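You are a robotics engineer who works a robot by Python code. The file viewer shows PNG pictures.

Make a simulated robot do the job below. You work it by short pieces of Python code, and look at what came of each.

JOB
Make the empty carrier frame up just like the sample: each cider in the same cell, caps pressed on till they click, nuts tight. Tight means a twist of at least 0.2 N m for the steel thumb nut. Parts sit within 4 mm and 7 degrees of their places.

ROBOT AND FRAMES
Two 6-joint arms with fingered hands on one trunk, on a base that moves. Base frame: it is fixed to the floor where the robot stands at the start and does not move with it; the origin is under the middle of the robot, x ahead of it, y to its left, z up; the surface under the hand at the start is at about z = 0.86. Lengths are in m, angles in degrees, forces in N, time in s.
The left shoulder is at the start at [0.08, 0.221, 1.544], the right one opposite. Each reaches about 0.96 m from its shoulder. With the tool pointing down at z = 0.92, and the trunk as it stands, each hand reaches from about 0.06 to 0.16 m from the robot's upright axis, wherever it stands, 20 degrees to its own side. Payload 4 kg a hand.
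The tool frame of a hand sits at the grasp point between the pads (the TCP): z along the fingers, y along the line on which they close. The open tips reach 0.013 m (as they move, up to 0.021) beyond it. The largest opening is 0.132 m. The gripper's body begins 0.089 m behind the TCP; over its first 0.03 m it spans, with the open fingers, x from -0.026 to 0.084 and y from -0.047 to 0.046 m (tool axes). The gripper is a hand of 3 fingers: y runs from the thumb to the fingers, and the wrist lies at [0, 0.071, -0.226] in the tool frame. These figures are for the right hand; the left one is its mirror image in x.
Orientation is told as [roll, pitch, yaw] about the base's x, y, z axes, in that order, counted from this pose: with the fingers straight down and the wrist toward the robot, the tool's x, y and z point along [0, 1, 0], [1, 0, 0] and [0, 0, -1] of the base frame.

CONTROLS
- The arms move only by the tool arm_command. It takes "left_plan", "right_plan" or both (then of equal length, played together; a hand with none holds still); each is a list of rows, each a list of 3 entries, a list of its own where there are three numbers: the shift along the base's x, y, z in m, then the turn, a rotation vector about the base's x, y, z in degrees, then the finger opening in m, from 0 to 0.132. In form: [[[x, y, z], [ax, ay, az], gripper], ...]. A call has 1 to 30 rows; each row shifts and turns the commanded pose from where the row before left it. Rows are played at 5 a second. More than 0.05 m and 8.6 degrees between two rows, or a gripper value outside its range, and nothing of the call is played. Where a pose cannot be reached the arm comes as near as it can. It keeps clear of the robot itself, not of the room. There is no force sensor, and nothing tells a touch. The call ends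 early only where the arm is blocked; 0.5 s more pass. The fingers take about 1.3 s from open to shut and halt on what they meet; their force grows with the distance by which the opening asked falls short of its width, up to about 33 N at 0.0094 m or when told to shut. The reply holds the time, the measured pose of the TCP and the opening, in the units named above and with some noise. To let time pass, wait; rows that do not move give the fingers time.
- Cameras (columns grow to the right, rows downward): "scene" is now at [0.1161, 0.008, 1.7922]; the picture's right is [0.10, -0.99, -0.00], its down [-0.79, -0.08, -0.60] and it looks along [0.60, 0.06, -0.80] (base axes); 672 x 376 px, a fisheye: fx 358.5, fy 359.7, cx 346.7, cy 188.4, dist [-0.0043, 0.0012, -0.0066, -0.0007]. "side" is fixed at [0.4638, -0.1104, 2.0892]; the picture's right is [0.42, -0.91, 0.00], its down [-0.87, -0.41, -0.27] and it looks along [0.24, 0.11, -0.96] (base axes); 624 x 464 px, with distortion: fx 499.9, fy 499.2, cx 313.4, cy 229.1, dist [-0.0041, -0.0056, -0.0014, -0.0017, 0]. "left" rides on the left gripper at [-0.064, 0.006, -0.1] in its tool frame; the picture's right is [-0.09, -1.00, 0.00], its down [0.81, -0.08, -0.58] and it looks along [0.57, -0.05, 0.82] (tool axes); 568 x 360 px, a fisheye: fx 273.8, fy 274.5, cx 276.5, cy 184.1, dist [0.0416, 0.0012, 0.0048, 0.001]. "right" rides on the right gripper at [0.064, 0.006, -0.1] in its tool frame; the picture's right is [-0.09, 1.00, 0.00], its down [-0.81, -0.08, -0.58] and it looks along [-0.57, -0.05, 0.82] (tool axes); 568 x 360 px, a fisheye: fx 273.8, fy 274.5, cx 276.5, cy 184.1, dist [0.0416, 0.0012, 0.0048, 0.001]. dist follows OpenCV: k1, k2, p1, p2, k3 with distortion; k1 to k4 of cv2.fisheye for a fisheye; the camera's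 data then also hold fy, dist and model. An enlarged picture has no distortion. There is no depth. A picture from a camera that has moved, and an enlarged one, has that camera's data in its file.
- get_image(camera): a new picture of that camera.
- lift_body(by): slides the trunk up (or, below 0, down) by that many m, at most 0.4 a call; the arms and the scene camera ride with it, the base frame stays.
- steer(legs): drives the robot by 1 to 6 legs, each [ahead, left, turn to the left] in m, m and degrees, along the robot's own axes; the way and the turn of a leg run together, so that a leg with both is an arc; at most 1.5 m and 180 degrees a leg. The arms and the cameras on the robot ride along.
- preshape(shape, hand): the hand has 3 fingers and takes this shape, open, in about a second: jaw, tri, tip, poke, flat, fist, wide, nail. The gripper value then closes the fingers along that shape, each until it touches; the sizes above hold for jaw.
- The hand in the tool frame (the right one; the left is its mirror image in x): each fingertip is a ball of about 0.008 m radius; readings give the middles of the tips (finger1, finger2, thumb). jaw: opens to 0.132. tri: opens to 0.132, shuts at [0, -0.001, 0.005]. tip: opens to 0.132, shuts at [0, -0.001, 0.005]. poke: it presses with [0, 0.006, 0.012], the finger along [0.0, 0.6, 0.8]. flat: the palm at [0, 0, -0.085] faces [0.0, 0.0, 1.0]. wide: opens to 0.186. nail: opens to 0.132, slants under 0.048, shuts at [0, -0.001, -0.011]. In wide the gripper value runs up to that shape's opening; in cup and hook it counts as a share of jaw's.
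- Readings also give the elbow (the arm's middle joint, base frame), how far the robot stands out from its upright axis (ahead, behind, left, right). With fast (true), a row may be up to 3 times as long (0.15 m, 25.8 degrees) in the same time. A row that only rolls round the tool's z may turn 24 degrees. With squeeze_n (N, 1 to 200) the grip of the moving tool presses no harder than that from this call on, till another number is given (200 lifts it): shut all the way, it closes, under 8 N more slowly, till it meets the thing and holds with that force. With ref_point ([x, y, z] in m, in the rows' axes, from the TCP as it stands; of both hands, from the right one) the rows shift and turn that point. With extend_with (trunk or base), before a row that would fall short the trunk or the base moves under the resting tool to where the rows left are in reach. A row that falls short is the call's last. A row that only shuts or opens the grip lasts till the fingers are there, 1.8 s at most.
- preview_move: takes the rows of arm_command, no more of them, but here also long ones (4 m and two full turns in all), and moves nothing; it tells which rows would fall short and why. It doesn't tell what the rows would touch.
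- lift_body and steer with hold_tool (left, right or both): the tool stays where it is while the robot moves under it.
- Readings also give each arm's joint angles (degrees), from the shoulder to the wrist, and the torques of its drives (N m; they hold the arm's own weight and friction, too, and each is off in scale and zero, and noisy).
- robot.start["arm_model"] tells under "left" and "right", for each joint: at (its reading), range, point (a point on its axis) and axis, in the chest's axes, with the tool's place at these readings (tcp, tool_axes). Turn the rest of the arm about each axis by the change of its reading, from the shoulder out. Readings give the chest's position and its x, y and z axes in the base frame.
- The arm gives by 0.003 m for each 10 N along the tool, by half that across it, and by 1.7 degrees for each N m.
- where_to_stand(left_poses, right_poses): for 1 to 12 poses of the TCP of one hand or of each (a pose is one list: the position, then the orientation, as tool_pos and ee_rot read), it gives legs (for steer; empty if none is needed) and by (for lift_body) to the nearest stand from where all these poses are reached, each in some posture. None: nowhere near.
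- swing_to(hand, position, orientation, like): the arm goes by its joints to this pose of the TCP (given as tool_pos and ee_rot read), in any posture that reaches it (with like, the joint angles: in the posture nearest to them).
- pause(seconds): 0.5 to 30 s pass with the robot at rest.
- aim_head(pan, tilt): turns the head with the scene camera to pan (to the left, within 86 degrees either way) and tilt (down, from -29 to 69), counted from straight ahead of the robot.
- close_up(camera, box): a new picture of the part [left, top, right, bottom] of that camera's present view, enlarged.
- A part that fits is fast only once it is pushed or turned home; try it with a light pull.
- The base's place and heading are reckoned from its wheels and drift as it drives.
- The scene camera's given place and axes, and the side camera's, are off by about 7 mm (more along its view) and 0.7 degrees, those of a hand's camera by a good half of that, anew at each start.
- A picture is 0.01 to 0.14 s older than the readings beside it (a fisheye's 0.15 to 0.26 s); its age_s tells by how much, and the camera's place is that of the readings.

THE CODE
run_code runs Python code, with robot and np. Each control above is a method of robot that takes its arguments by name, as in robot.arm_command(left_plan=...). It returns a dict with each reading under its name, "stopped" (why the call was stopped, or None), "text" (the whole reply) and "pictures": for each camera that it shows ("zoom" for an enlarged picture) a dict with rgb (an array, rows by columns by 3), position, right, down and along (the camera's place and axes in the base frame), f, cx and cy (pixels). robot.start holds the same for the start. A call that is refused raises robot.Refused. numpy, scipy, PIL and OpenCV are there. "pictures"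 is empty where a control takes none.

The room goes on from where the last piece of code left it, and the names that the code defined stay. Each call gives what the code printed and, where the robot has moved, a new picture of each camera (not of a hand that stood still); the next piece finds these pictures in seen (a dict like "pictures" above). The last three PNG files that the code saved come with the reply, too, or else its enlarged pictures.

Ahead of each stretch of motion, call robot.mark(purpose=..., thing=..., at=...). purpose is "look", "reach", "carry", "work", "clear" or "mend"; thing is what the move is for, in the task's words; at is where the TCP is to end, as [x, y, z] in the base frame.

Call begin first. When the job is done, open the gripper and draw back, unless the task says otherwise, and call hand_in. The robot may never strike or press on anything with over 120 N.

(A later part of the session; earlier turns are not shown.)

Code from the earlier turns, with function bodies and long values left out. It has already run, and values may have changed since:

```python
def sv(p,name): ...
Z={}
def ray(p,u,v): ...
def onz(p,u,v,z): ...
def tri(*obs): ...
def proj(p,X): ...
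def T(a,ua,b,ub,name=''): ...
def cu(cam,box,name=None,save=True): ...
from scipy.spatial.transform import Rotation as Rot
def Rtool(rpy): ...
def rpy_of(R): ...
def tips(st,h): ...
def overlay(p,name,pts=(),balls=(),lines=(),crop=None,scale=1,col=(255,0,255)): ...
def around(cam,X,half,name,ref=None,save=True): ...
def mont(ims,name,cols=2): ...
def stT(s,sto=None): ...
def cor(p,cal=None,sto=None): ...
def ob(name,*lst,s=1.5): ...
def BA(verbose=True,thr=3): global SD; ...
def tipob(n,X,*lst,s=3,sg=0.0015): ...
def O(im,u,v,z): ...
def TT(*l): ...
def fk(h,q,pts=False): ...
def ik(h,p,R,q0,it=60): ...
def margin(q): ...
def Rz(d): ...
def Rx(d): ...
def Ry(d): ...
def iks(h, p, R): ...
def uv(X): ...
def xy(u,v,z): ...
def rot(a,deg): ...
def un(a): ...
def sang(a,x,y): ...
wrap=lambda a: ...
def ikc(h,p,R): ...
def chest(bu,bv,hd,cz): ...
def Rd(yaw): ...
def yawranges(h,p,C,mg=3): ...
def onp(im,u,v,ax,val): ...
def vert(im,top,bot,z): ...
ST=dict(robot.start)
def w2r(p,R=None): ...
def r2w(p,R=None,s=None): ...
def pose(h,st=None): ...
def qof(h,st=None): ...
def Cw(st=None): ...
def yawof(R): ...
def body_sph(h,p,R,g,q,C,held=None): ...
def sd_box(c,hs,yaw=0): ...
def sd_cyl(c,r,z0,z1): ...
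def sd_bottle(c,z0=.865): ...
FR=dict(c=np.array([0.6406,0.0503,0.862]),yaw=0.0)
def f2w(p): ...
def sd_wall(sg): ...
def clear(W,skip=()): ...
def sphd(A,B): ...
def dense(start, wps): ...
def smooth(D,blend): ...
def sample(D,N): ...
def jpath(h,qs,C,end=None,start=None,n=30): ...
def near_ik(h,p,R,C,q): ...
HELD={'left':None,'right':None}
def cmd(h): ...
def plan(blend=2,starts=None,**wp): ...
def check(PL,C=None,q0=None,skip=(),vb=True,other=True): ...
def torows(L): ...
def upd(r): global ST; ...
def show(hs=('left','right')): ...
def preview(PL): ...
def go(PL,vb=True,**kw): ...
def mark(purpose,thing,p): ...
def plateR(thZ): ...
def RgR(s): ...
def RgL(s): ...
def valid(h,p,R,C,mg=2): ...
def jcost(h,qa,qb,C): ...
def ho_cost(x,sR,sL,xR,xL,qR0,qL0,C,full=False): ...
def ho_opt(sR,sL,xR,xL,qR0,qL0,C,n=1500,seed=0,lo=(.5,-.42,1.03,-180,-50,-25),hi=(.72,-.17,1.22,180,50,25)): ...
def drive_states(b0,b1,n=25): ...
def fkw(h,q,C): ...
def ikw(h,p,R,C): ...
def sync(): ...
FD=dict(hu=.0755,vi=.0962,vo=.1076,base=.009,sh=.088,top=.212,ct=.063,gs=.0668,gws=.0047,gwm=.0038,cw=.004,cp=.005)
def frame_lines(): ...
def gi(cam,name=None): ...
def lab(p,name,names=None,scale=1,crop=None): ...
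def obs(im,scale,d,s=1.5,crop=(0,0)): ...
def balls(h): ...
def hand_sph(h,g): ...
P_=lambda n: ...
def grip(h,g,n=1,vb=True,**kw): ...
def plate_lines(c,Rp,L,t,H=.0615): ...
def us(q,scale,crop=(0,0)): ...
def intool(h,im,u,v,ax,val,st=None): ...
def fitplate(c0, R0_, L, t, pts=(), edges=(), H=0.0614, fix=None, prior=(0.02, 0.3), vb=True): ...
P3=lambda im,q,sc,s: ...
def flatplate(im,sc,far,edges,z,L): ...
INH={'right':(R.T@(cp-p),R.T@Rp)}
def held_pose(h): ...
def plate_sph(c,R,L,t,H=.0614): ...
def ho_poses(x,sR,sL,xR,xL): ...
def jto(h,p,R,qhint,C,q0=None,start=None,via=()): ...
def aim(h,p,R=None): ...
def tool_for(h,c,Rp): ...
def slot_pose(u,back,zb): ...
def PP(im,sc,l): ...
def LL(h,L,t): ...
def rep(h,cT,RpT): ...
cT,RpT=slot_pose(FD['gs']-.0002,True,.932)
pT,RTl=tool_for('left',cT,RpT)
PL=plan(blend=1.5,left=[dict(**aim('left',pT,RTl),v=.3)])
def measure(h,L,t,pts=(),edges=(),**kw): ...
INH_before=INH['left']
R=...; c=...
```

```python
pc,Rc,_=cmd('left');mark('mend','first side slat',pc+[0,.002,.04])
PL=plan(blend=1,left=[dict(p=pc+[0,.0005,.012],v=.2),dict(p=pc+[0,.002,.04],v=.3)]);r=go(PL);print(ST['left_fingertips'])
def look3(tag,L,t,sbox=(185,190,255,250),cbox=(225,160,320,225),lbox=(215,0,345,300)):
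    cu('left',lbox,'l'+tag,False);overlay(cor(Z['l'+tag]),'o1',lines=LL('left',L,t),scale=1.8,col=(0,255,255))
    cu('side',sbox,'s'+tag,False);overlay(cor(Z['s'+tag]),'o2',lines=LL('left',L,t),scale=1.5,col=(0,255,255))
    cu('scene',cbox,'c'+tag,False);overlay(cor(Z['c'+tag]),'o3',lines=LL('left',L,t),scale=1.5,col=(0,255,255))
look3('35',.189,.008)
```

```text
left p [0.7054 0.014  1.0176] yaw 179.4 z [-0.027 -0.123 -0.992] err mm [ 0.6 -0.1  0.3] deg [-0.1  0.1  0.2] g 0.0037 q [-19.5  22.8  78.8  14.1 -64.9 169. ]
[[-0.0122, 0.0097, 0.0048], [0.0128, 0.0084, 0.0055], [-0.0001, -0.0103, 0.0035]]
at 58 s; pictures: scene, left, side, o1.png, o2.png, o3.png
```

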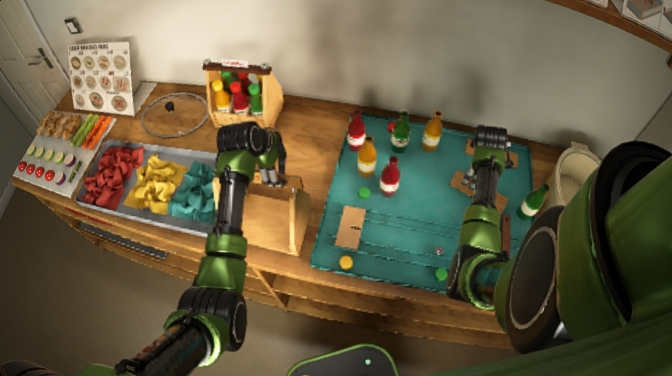

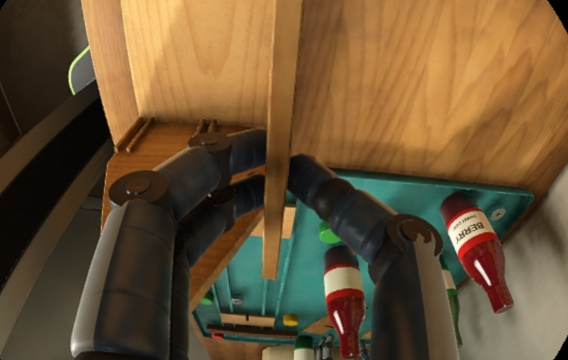

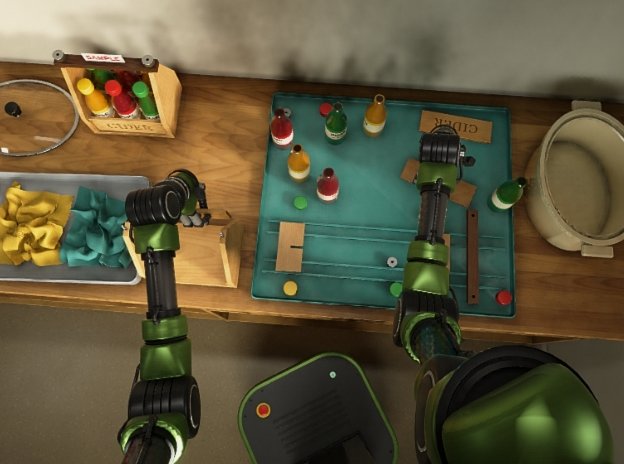

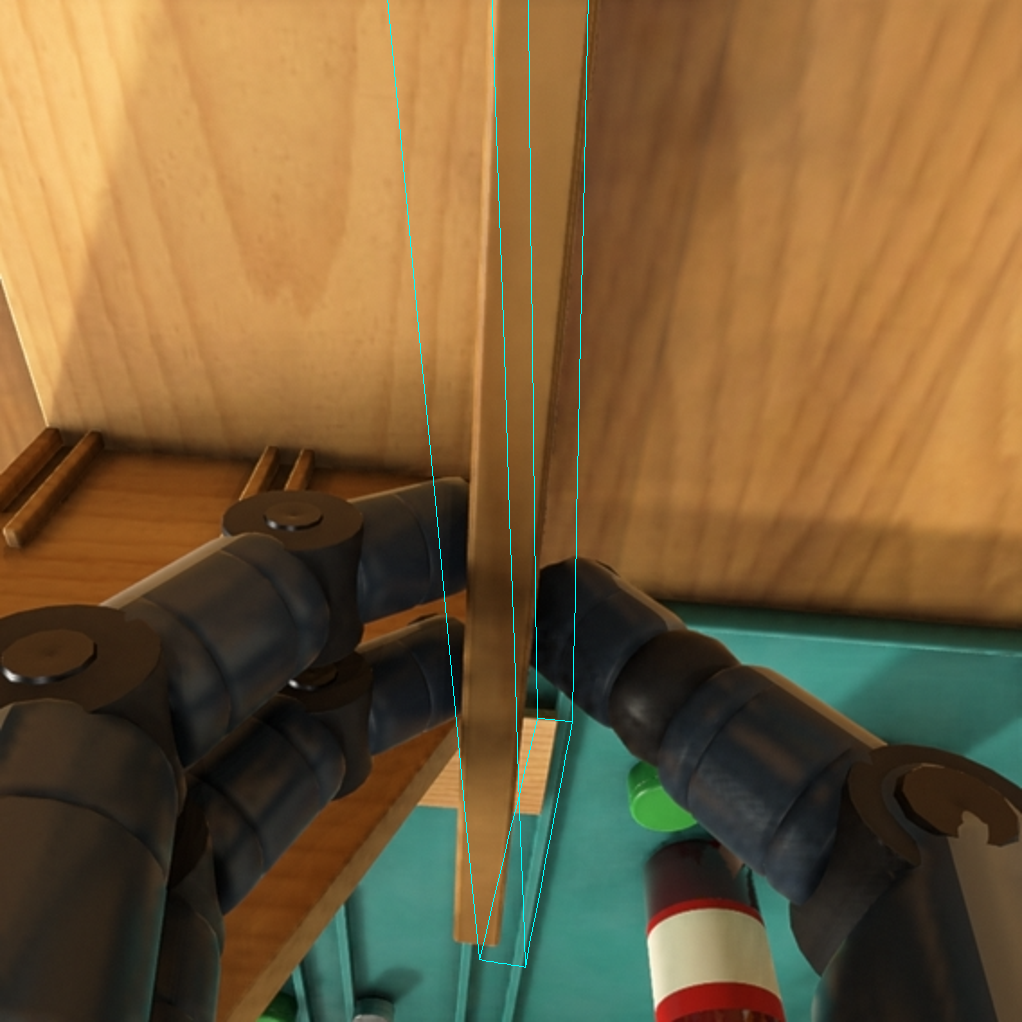

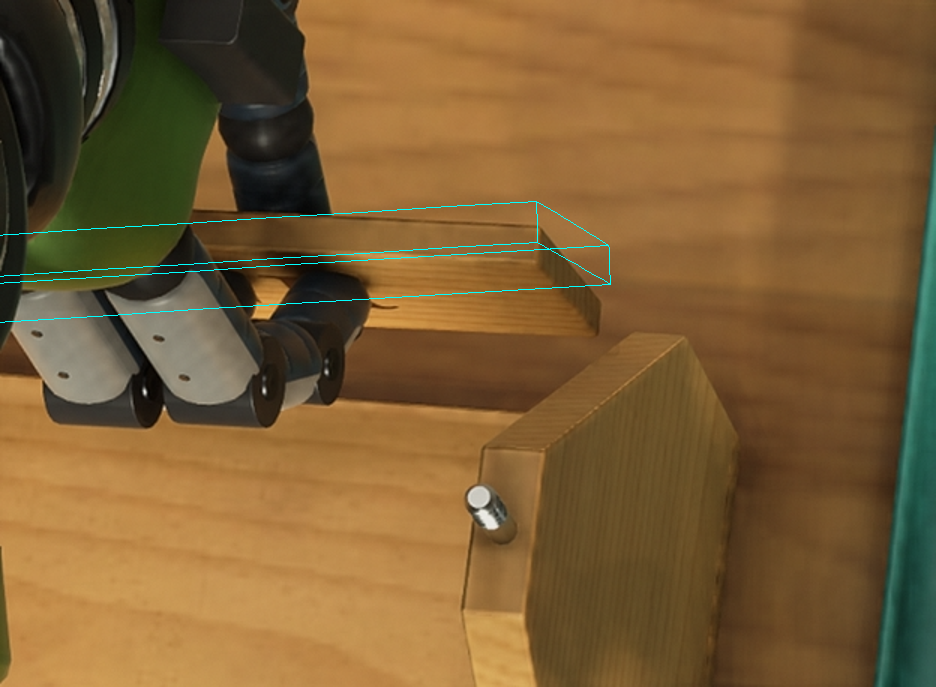

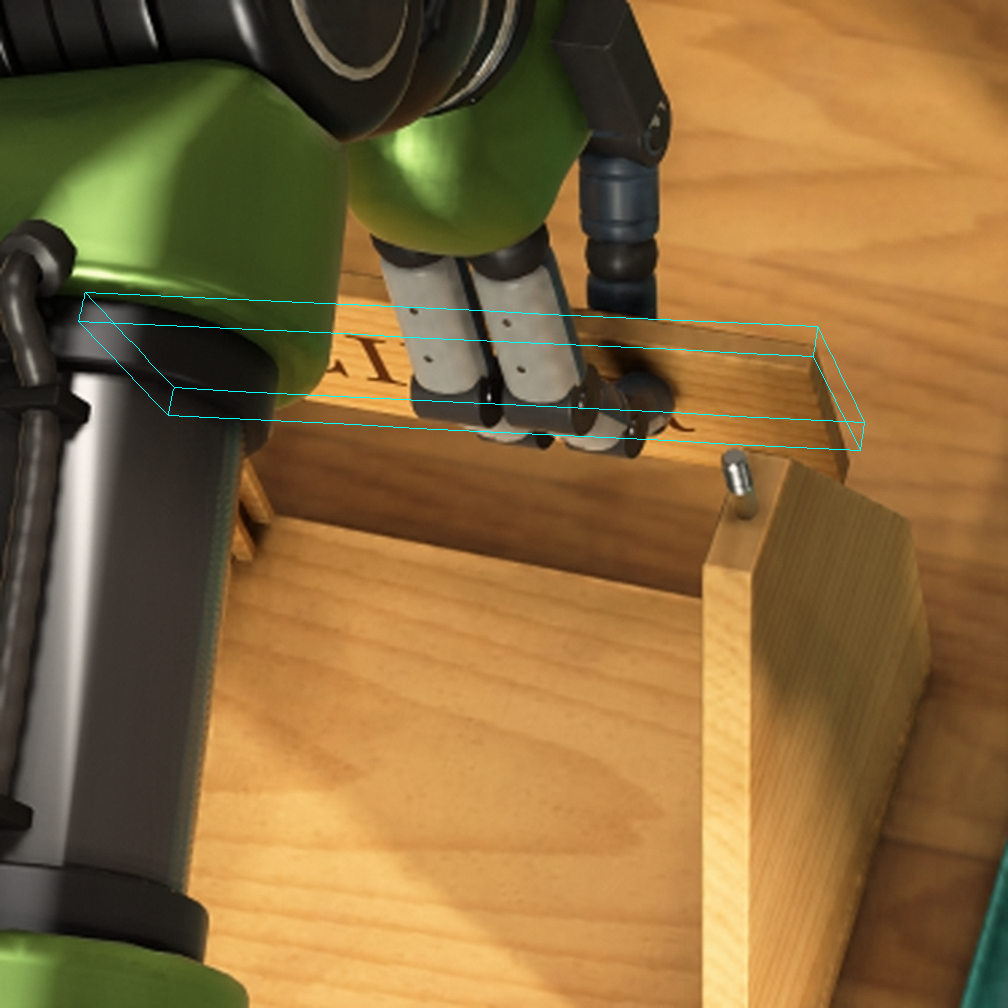

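```python
INH['left']=INH_before
c,R=measure('left',.189,.008,
 pts=PP('l35',1.8,[((454,941),(-1,1,1)),((499,945),(-1,-1,1))])+PP('s35',1.5,[((540,226),(-1,-1,1)),((538,264),(-1,1,1)),((598,335),(-1,1,-1)),((600,297),(-1,-1,-1))])+PP('c35',1.5,[((815,341),(-1,-1,1)),((811,368),(-1,1,1)),((850,460),(-1,-1,-1))]),
 edges=PP('l35',1.8,[((493,0),(None,1,1)),((470,470),(None,1,1)),((592,0),(None,-1,1)),((545,500),(None,-1,1))])*2+PP('s35',1.5,[((195,210),(None,-1,1)),((380,326),(None,1,-1))])+PP('c35',1.5,[((345,272),(None,-1,1)),((312,402),(None,1,-1)),((690,462),(None,1,-1))]))
print(c-FR['c'],R)
cu('left',[255,0,335,130],'l36',False);cu('left',[245,230,300,290],'l37',False)
mont([overlay(cor(Z[n]),None,lines=LL('left',.189,.008),col=(0,255,255)) for n in('l36','l37')],'o1')
overlay(cor(Z['s35']),'o2',lines=LL('left',.189,.008)+frame_lines(),scale=1.7,col=(0,255,255))
overlay(cor(Z['c35']),'o3',lines=LL('left',.189,.008)+frame_lines(),scale=1.5,col=(0,255,255))
```

```text
res mm [-0.7 -0.3  0.6 -0.9 -0.5  0.8  0.2 -0.3 -0.   0.3  0.2  0.1  0.5 -0.1  0.1  0.3 -0.2  0.  -0.7  1.1 -0.1 -0.   1.5  0.4 -0.  -0.1 -0.  -0.5  0.2
  0.5  0.4 -0.5  0.2  0.5  0.4 -0.2  0.  -0.4 -0.3 -0.1] sd [0.11 0.12 0.26 0.15 0.16 0.08]
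in hand [-0.0397 -0.0002  0.0103] turned by [-3.6   0.88  1.62]
[0.0659 0.0011 0.14  ] [[-0.0311 -0.9974 -0.0654]
 [ 0.9993 -0.0323  0.0175]
 [-0.0196 -0.0648  0.9977]]
at 58 s; pictures: o1.png, o2.png, o3.png
```

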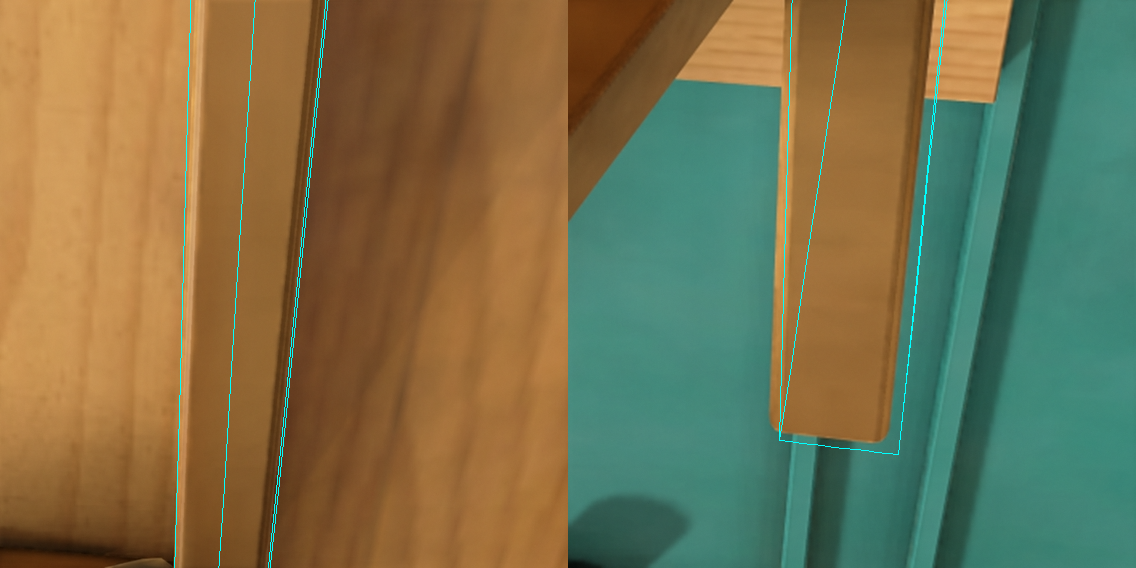

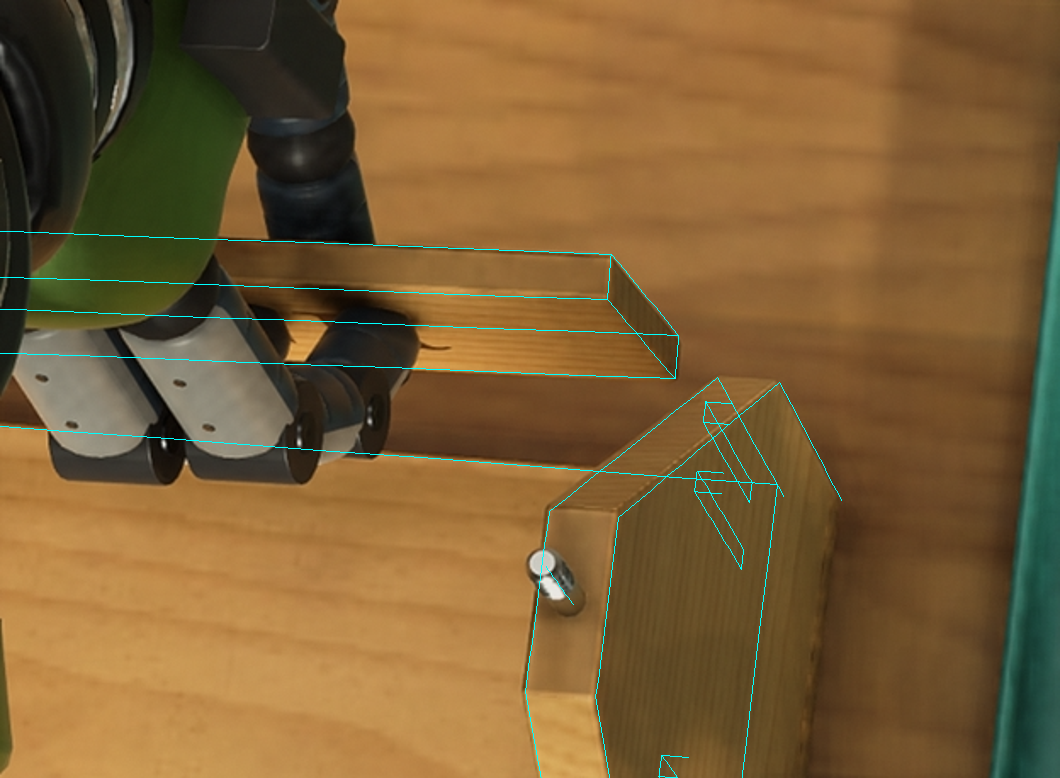

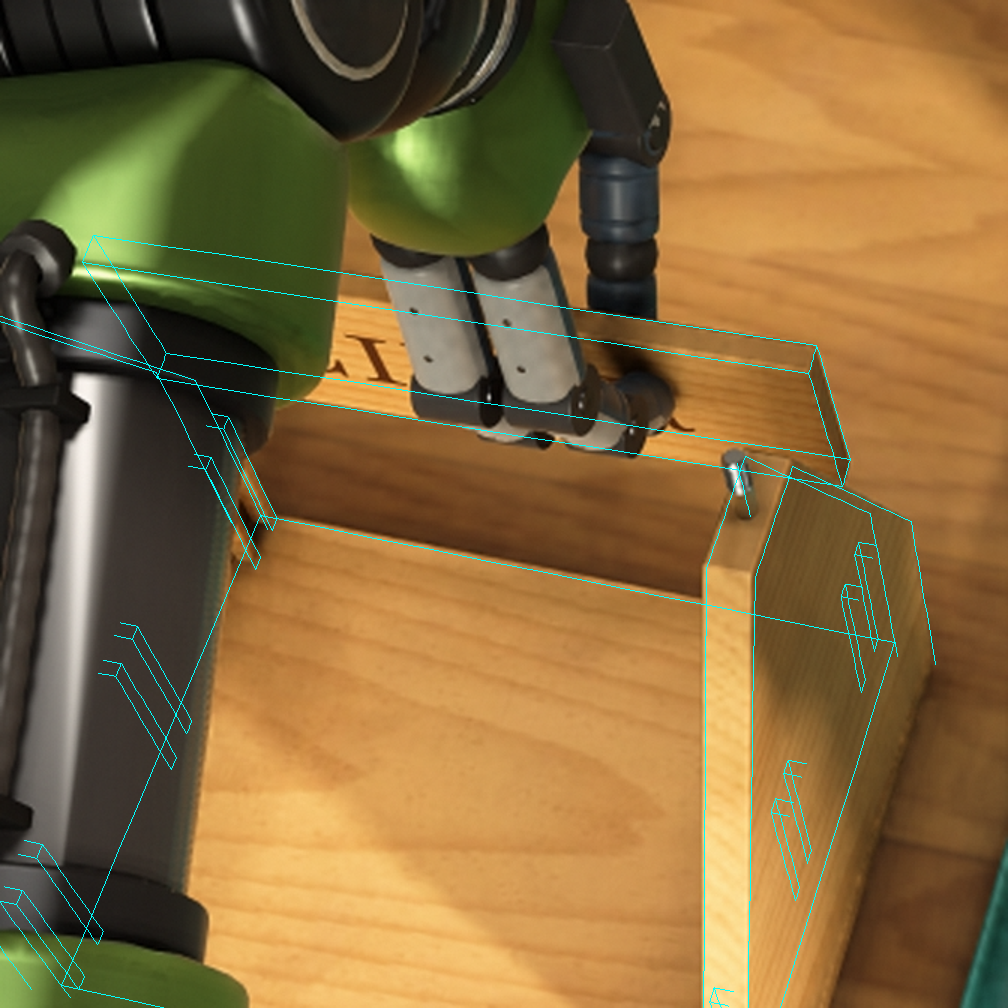

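```python
def tweak(h,d=(0,0,0),rv=(0,0,0),about=(0,0,0)):
    c,R=INH[h];Q=Rot.from_rotvec(np.radians(rv)).as_matrix();a=np.array(about,float);INH[h]=(c+R@(a-Q@a+d),R@Q)
tweak('left',rv=(0,0,-.35),about=(.01,0,0))
def put(h,cT,RpT,v=.25,n=0,blend=1,vb=True,**kw):
    pT,Rt=tool_for(h,cT,RpT);PL=plan(blend=blend,**{h:[dict(**aim(h,pT,Rt),v=v,n=n)]});r=go(PL,vb=vb,**kw);rep(h,cT,RpT)
mark('carry','first side slat',tool_for('left',*slot_pose(FD['gs'],True,.871))[0])
put('left',*slot_pose(FD['gs']-.0002,True,.976),n=2)
```

```text
left p [0.7063 0.0127 1.0203] yaw 177.9 z [-0.092 -0.103 -0.99 ] err mm [ 0.8  0.  -0.6] deg [-0.  -0.   0.1] g 0.0031 q [-20.4  25.4  76.2  12.6 -68.3 168.8]
  part off target mm [ 0.2  0.2 -0.8] deg [ 0.03 -0.16 -0.04]
at 59 s; pictures: scene, left, side
```

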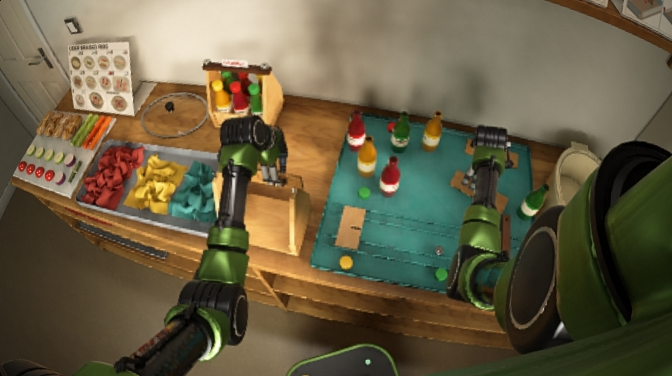

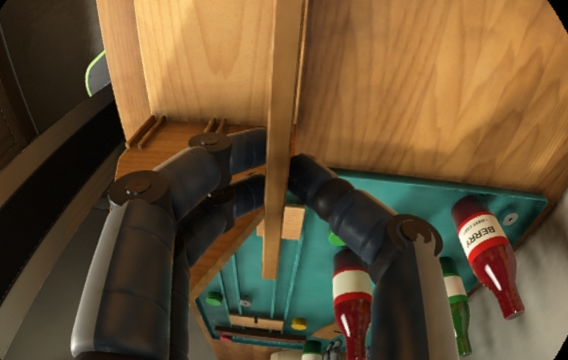

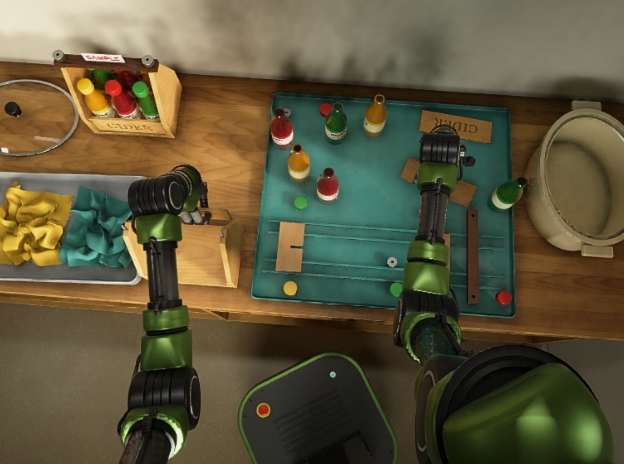

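```python
def down(h,dz,v=.15,d=(0,0),**kw):
    pc,Rc,_=cmd(h);return go(plan(blend=1,**{h:[dict(p=pc+[d[0],d[1],-dz],v=v)]}),**kw)
down('left',.016);rep('left',*slot_pose(FD['gs']-.0002,True,.96))
def look2(tag,L,t,sbox=(185,195,255,255),lbox=(150,0,400,300)):
    cu('left',lbox,'l'+tag,False);overlay(cor(Z['l'+tag]),'o1',lines=LL('left',L,t)+frame_lines()[15:],scale=1.7,col=(0,255,255))
    cu('side',sbox,'s'+tag,False);overlay(cor(Z['s'+tag]),'o2',lines=LL('left',L,t)+frame_lines(),scale=1.5,col=(0,255,255))
look2('38',.189,.008)
```

```text
left p [0.7067 0.0127 1.0063] yaw 177.9 z [-0.092 -0.103 -0.99 ] err mm [1.1 0.1 1.4] deg [-0.  -0.   0.1] g 0.003 q [-20.4  25.3  73.6  12.9 -65.7 168.1]
  part off target mm [0.6 0.2 1.2] deg [ 0.03 -0.16 -0.04]
at 60 s; pictures: scene, left, side, o1.png, o2.png
```

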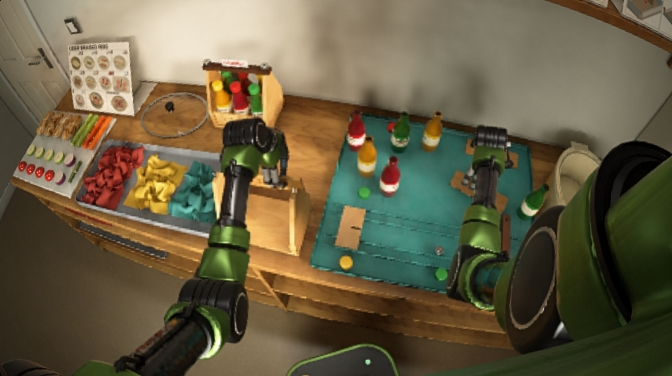

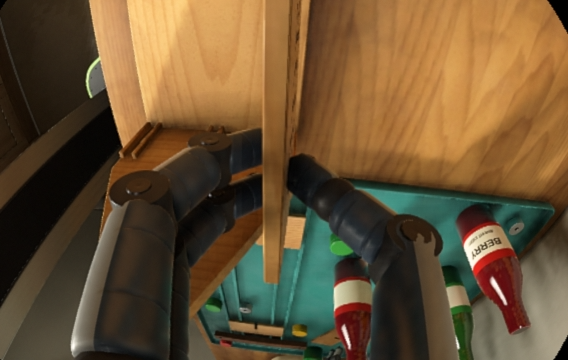

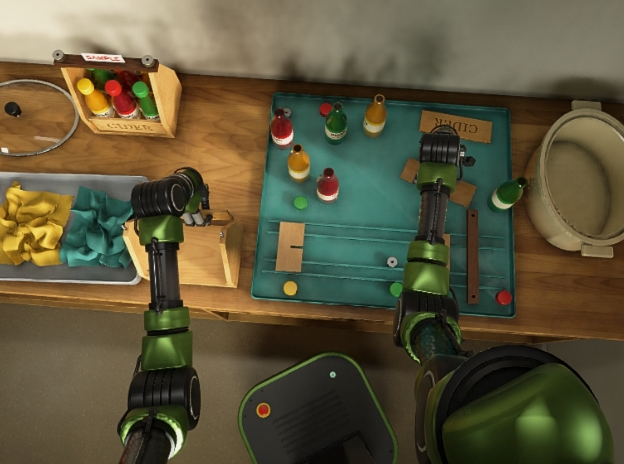

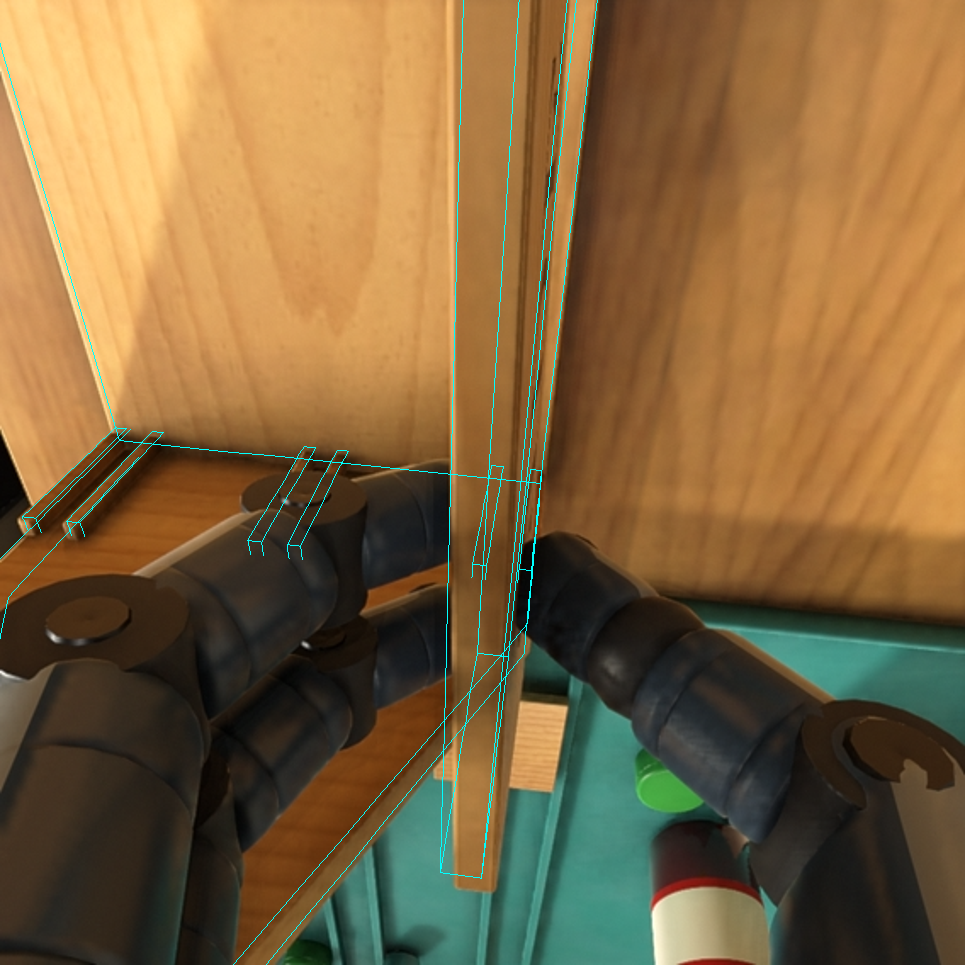

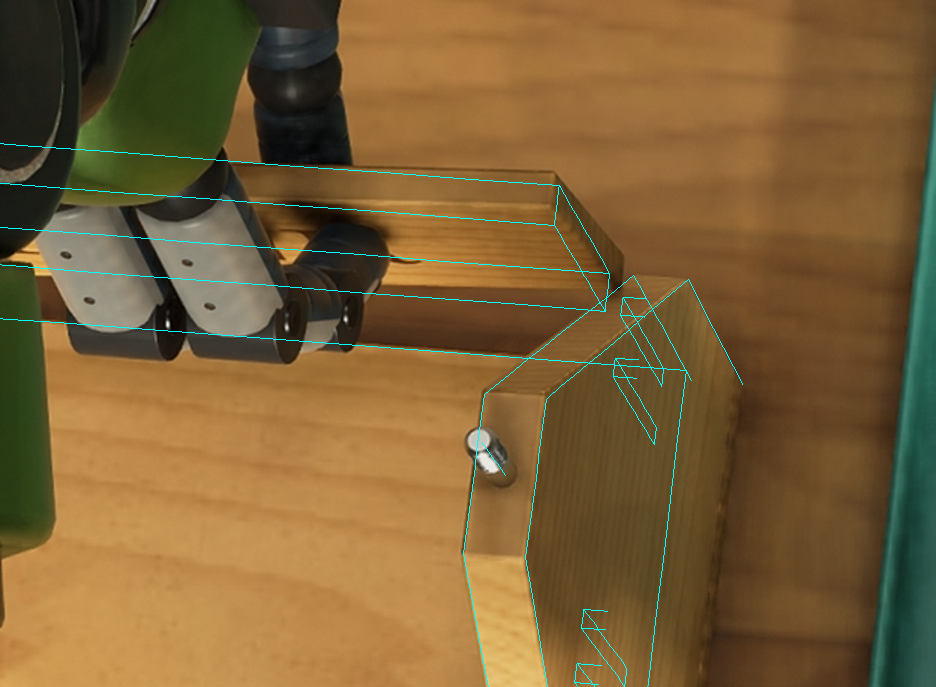

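```python
mark('mend','first side slat',cmd('left')[0]+[0,.002,.002])
pc,Rc,_=cmd('left');go(plan(blend=1,left=[dict(p=pc+[-.0005,.002,.002],n=2)]));rep('left',*slot_pose(FD['gs']-.0002,True,.96))
look2('39',.189,.008)
```

```text
left p [0.7059 0.0165 1.0057] yaw 177.9 z [-0.094 -0.099 -0.991] err mm [ 0.9  1.9 -1.2] deg [0.2 0.1 0.1] g 0.0032 q [-20.1  25.2  74.   12.9 -66.2 167.9]
  part off target mm [-0.2  4.1  0.7] deg [ 0.23 -0.07 -0.06]
at 61 s; pictures: scene, side, o1.png, o2.png
```

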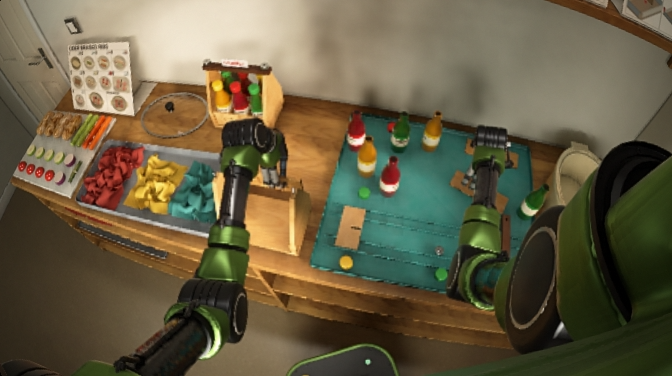

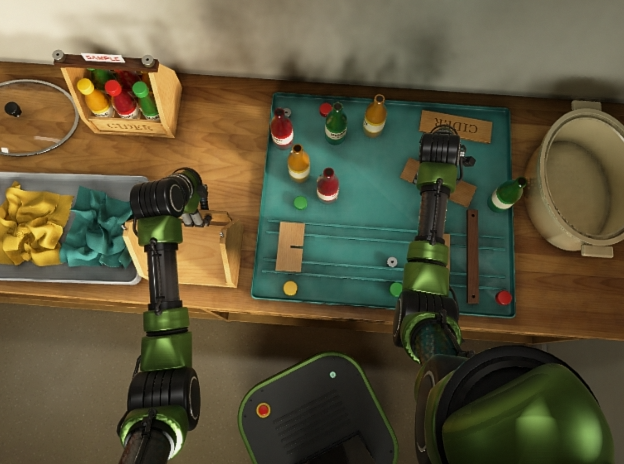

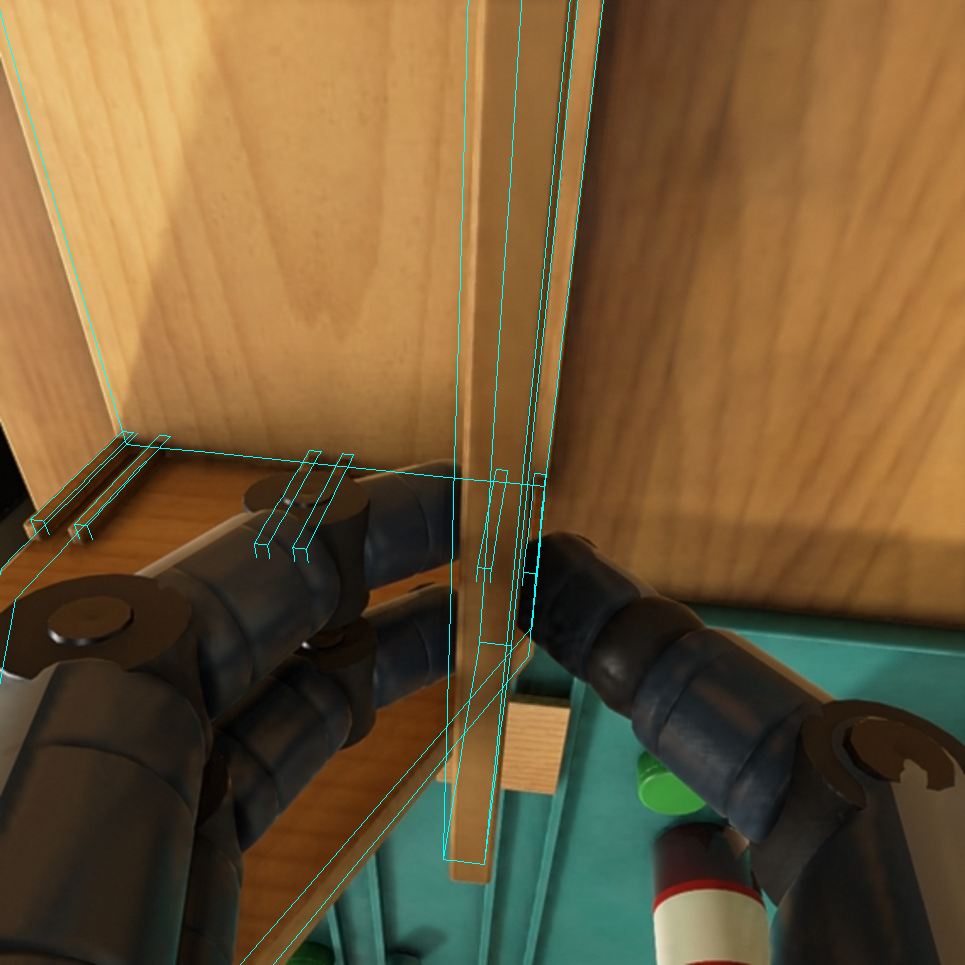

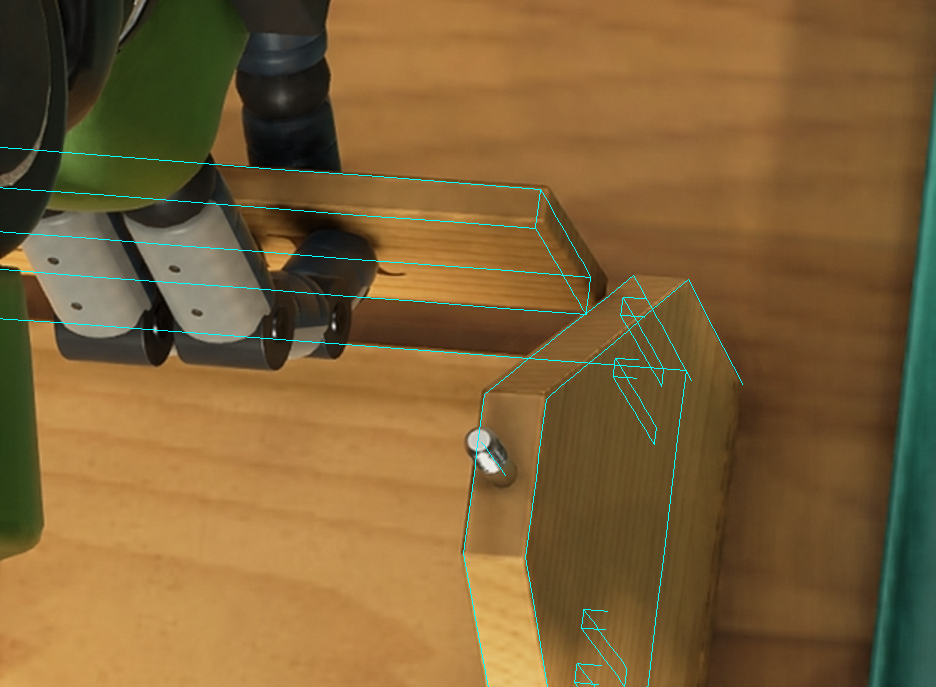

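```python
mark('carry','first side slat',tool_for('left',*slot_pose(FD['gs'],True,.871))[0])
down('left',.028,d=(0,-.001),v=.2);rep('left',*slot_pose(FD['gs']-.0002,True,.932))
cu('left',[255,0,335,150],'l40',False);cu('left',[245,230,300,290],'l41',False)
mont([overlay(cor(Z[n]),None,lines=LL('left',.189,.008)+frame_lines()[-1:],col=(0,255,255),scale=1.3) for n in('l40','l41')],'o1')
cu('side',(185,195,255,255),'s40',False);overlay(cor(Z['s40']),'o2',lines=LL('left',.189,.008)+frame_lines(),scale=1.7,col=(0,255,255))
cu('scene',(230,165,320,225),'c40',False);overlay(cor(Z['c40']),'o3',lines=LL('left',.189,.008)+frame_lines(),scale=1.5,col=(0,255,255))
```

```text
left p [0.7055 0.0131 0.9787] yaw 177.9 z [-0.094 -0.099 -0.991] err mm [ 0.5 -0.6 -0.2] deg [0.2 0.1 0.1] g 0.0032 q [-20.3  25.1  69.5  13.4 -61.6 166.9]
  part off target mm [-0.6  0.6  1.7] deg [ 0.23 -0.07 -0.06]
at 62 s; pictures: scene, left, side, o1.png, o2.png, o3.png
```

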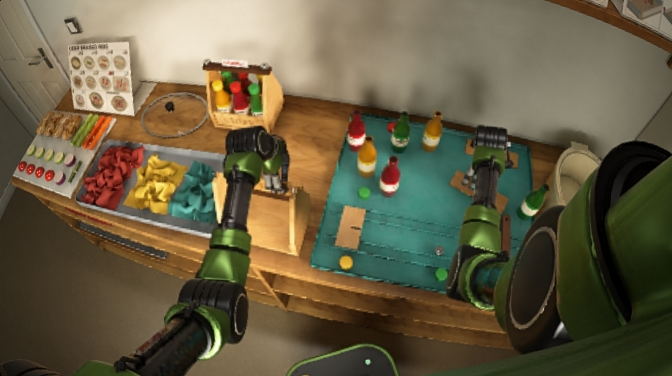

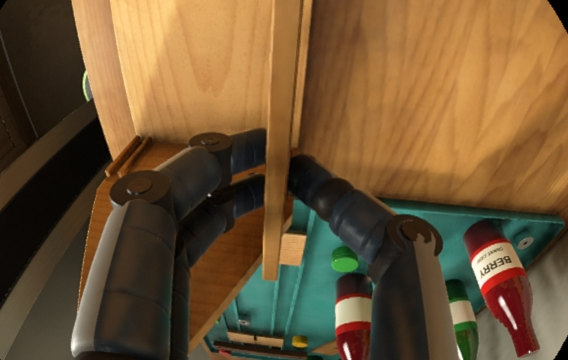

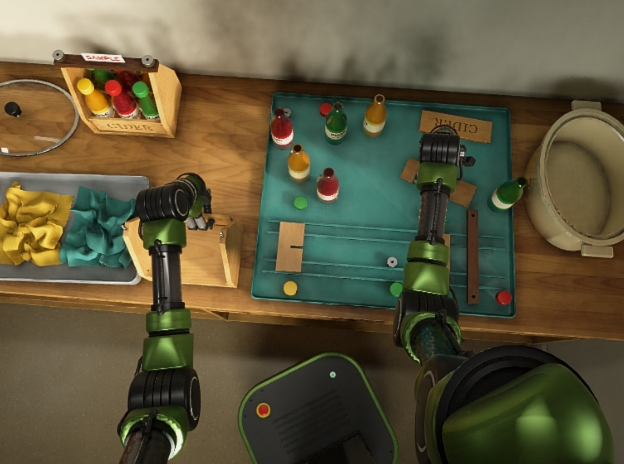

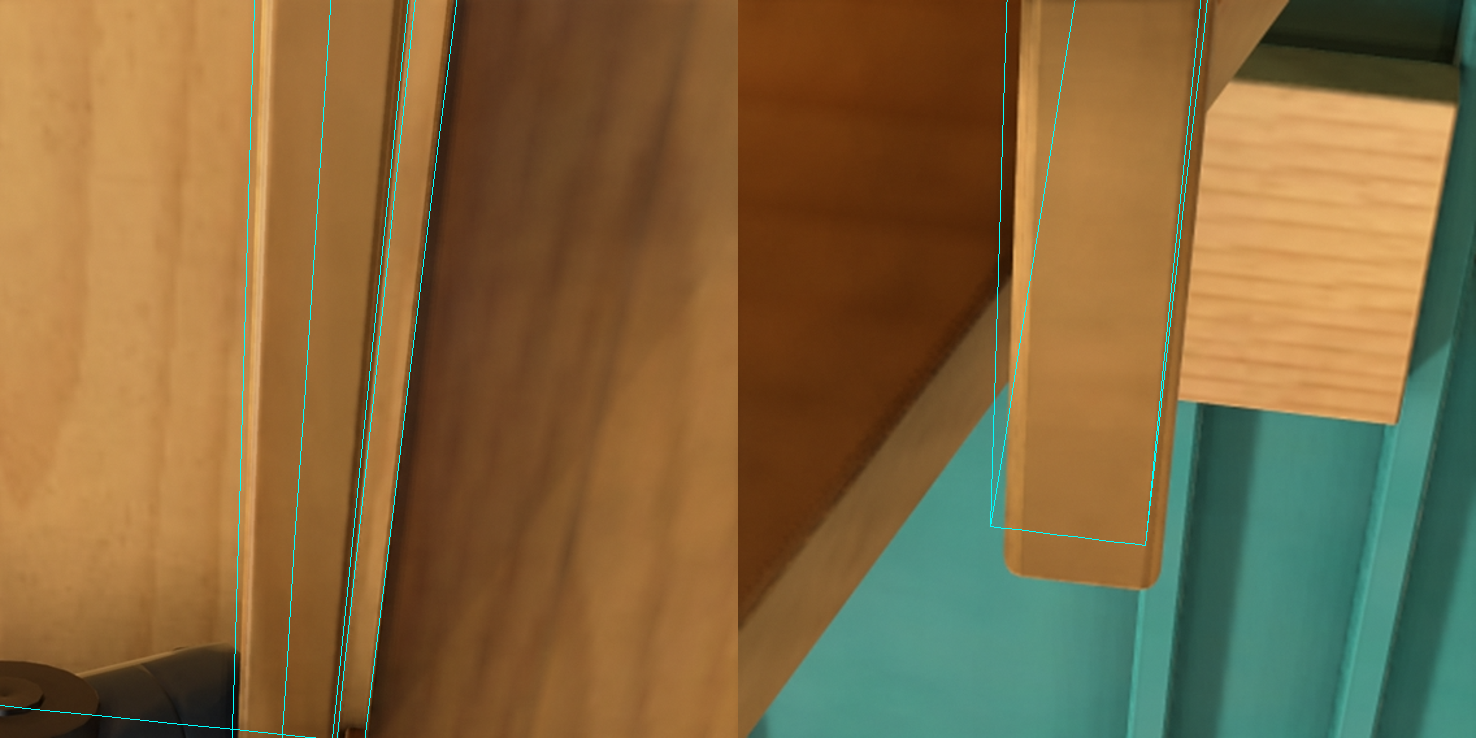

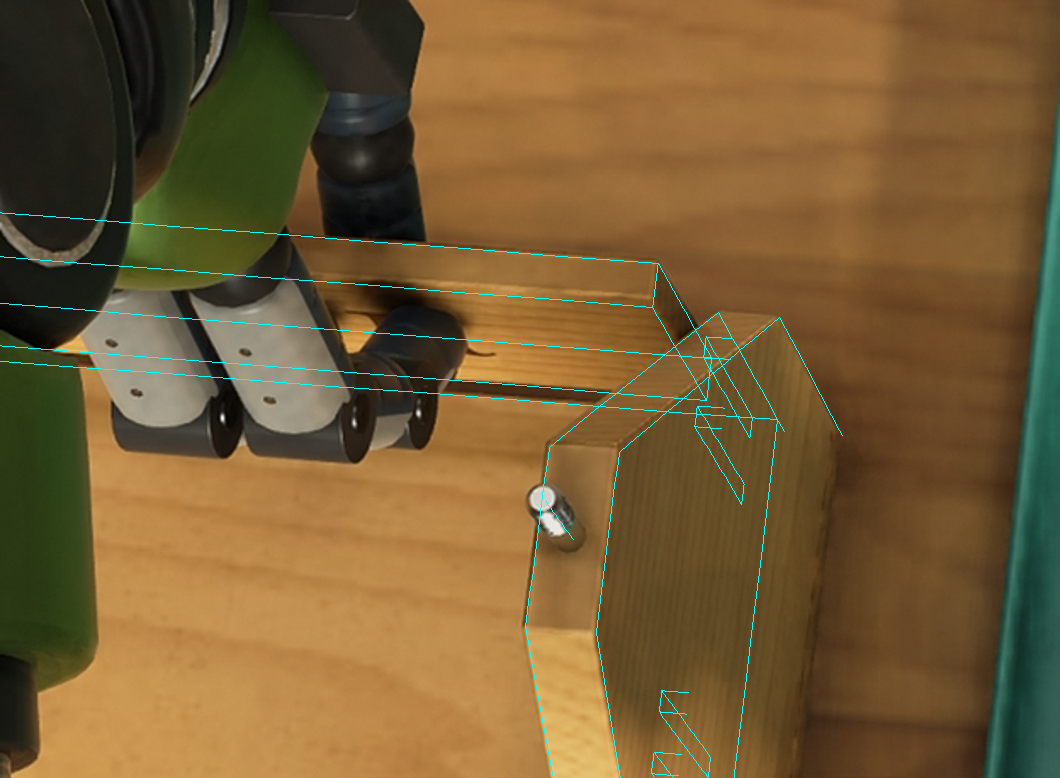

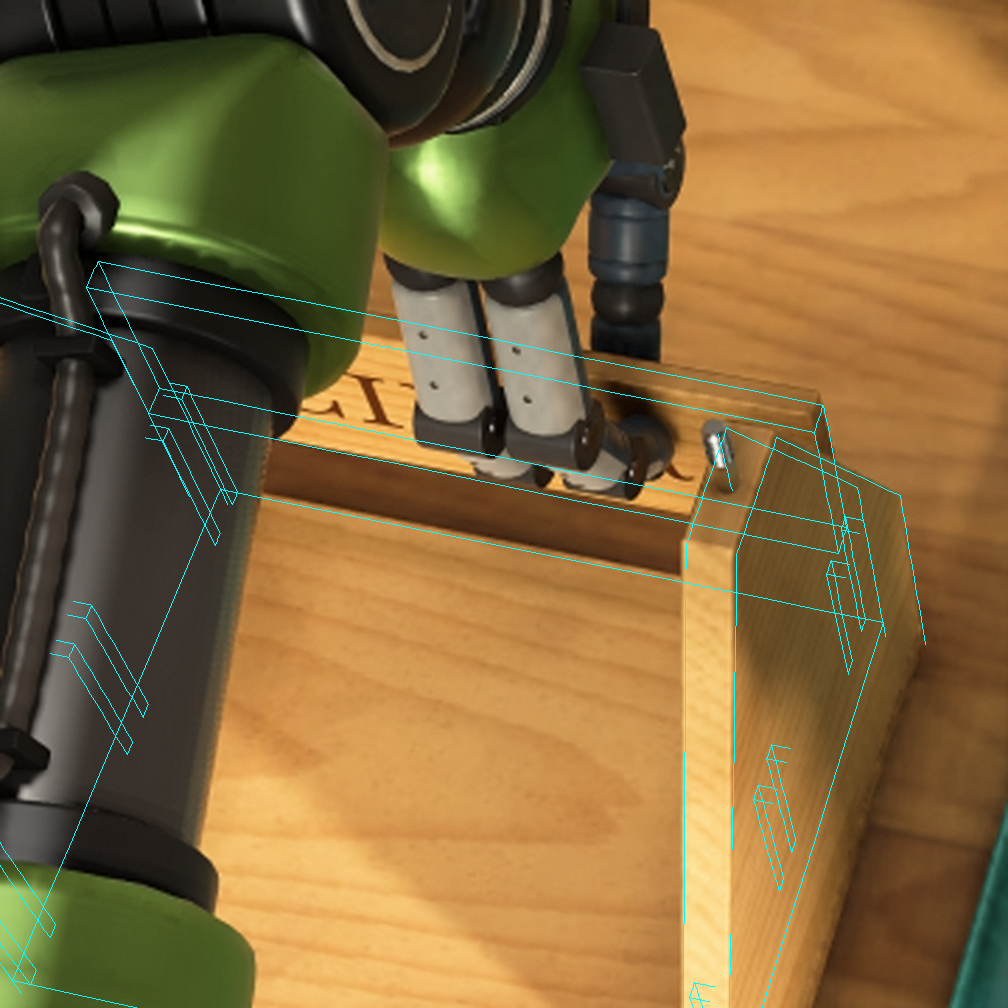

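```python
pc,Rc,_=cmd('left');cc=held_pose('left')[0];Q=Rz(-.3)
go(plan(blend=1,left=[dict(p=cc+Q@(pc-cc)+[0,0,-.002],R=Q@Rc,n=1),dict(p=cc+Q@(pc-cc)+[0,0,-.014],v=.1)]));rep('left',*slot_pose(FD['gs']-.0002,True,.918))
def chk(tag,L,t,sbox=(185,195,255,255),cbox=(230,165,320,225)):
    cu('left',[215,0,345,300],'l'+tag,False);overlay(cor(Z['l'+tag]),'o1',lines=LL('left',L,t),scale=1.6,col=(0,255,255))
    cu('side',sbox,'s'+tag,False);overlay(cor(Z['s'+tag]),'o2',lines=LL('left',L,t)+frame_lines(),scale=1.5,col=(0,255,255))
    cu('scene',cbox,'c'+tag,False);overlay(cor(Z['c'+tag]),'o3',lines=LL('left',L,t),scale=1.4,col=(0,255,255))
chk('42',.189,.008)
```

```text
left p [0.7042 0.0129 0.9633] yaw 177.3 z [-0.097 -0.102 -0.99 ] err mm [-0.7 -0.7 -1.6] deg [-0.   0.2 -0.2] g 0.0032 q [-20.2  25.3  66.9  14.  -59.5 165.7]
  part off target mm [-1.6  0.4  0.2] deg [ 0.03  0.04 -0.64]
at 63 s; pictures: scene, left, side, o1.png, o2.png, o3.png
```

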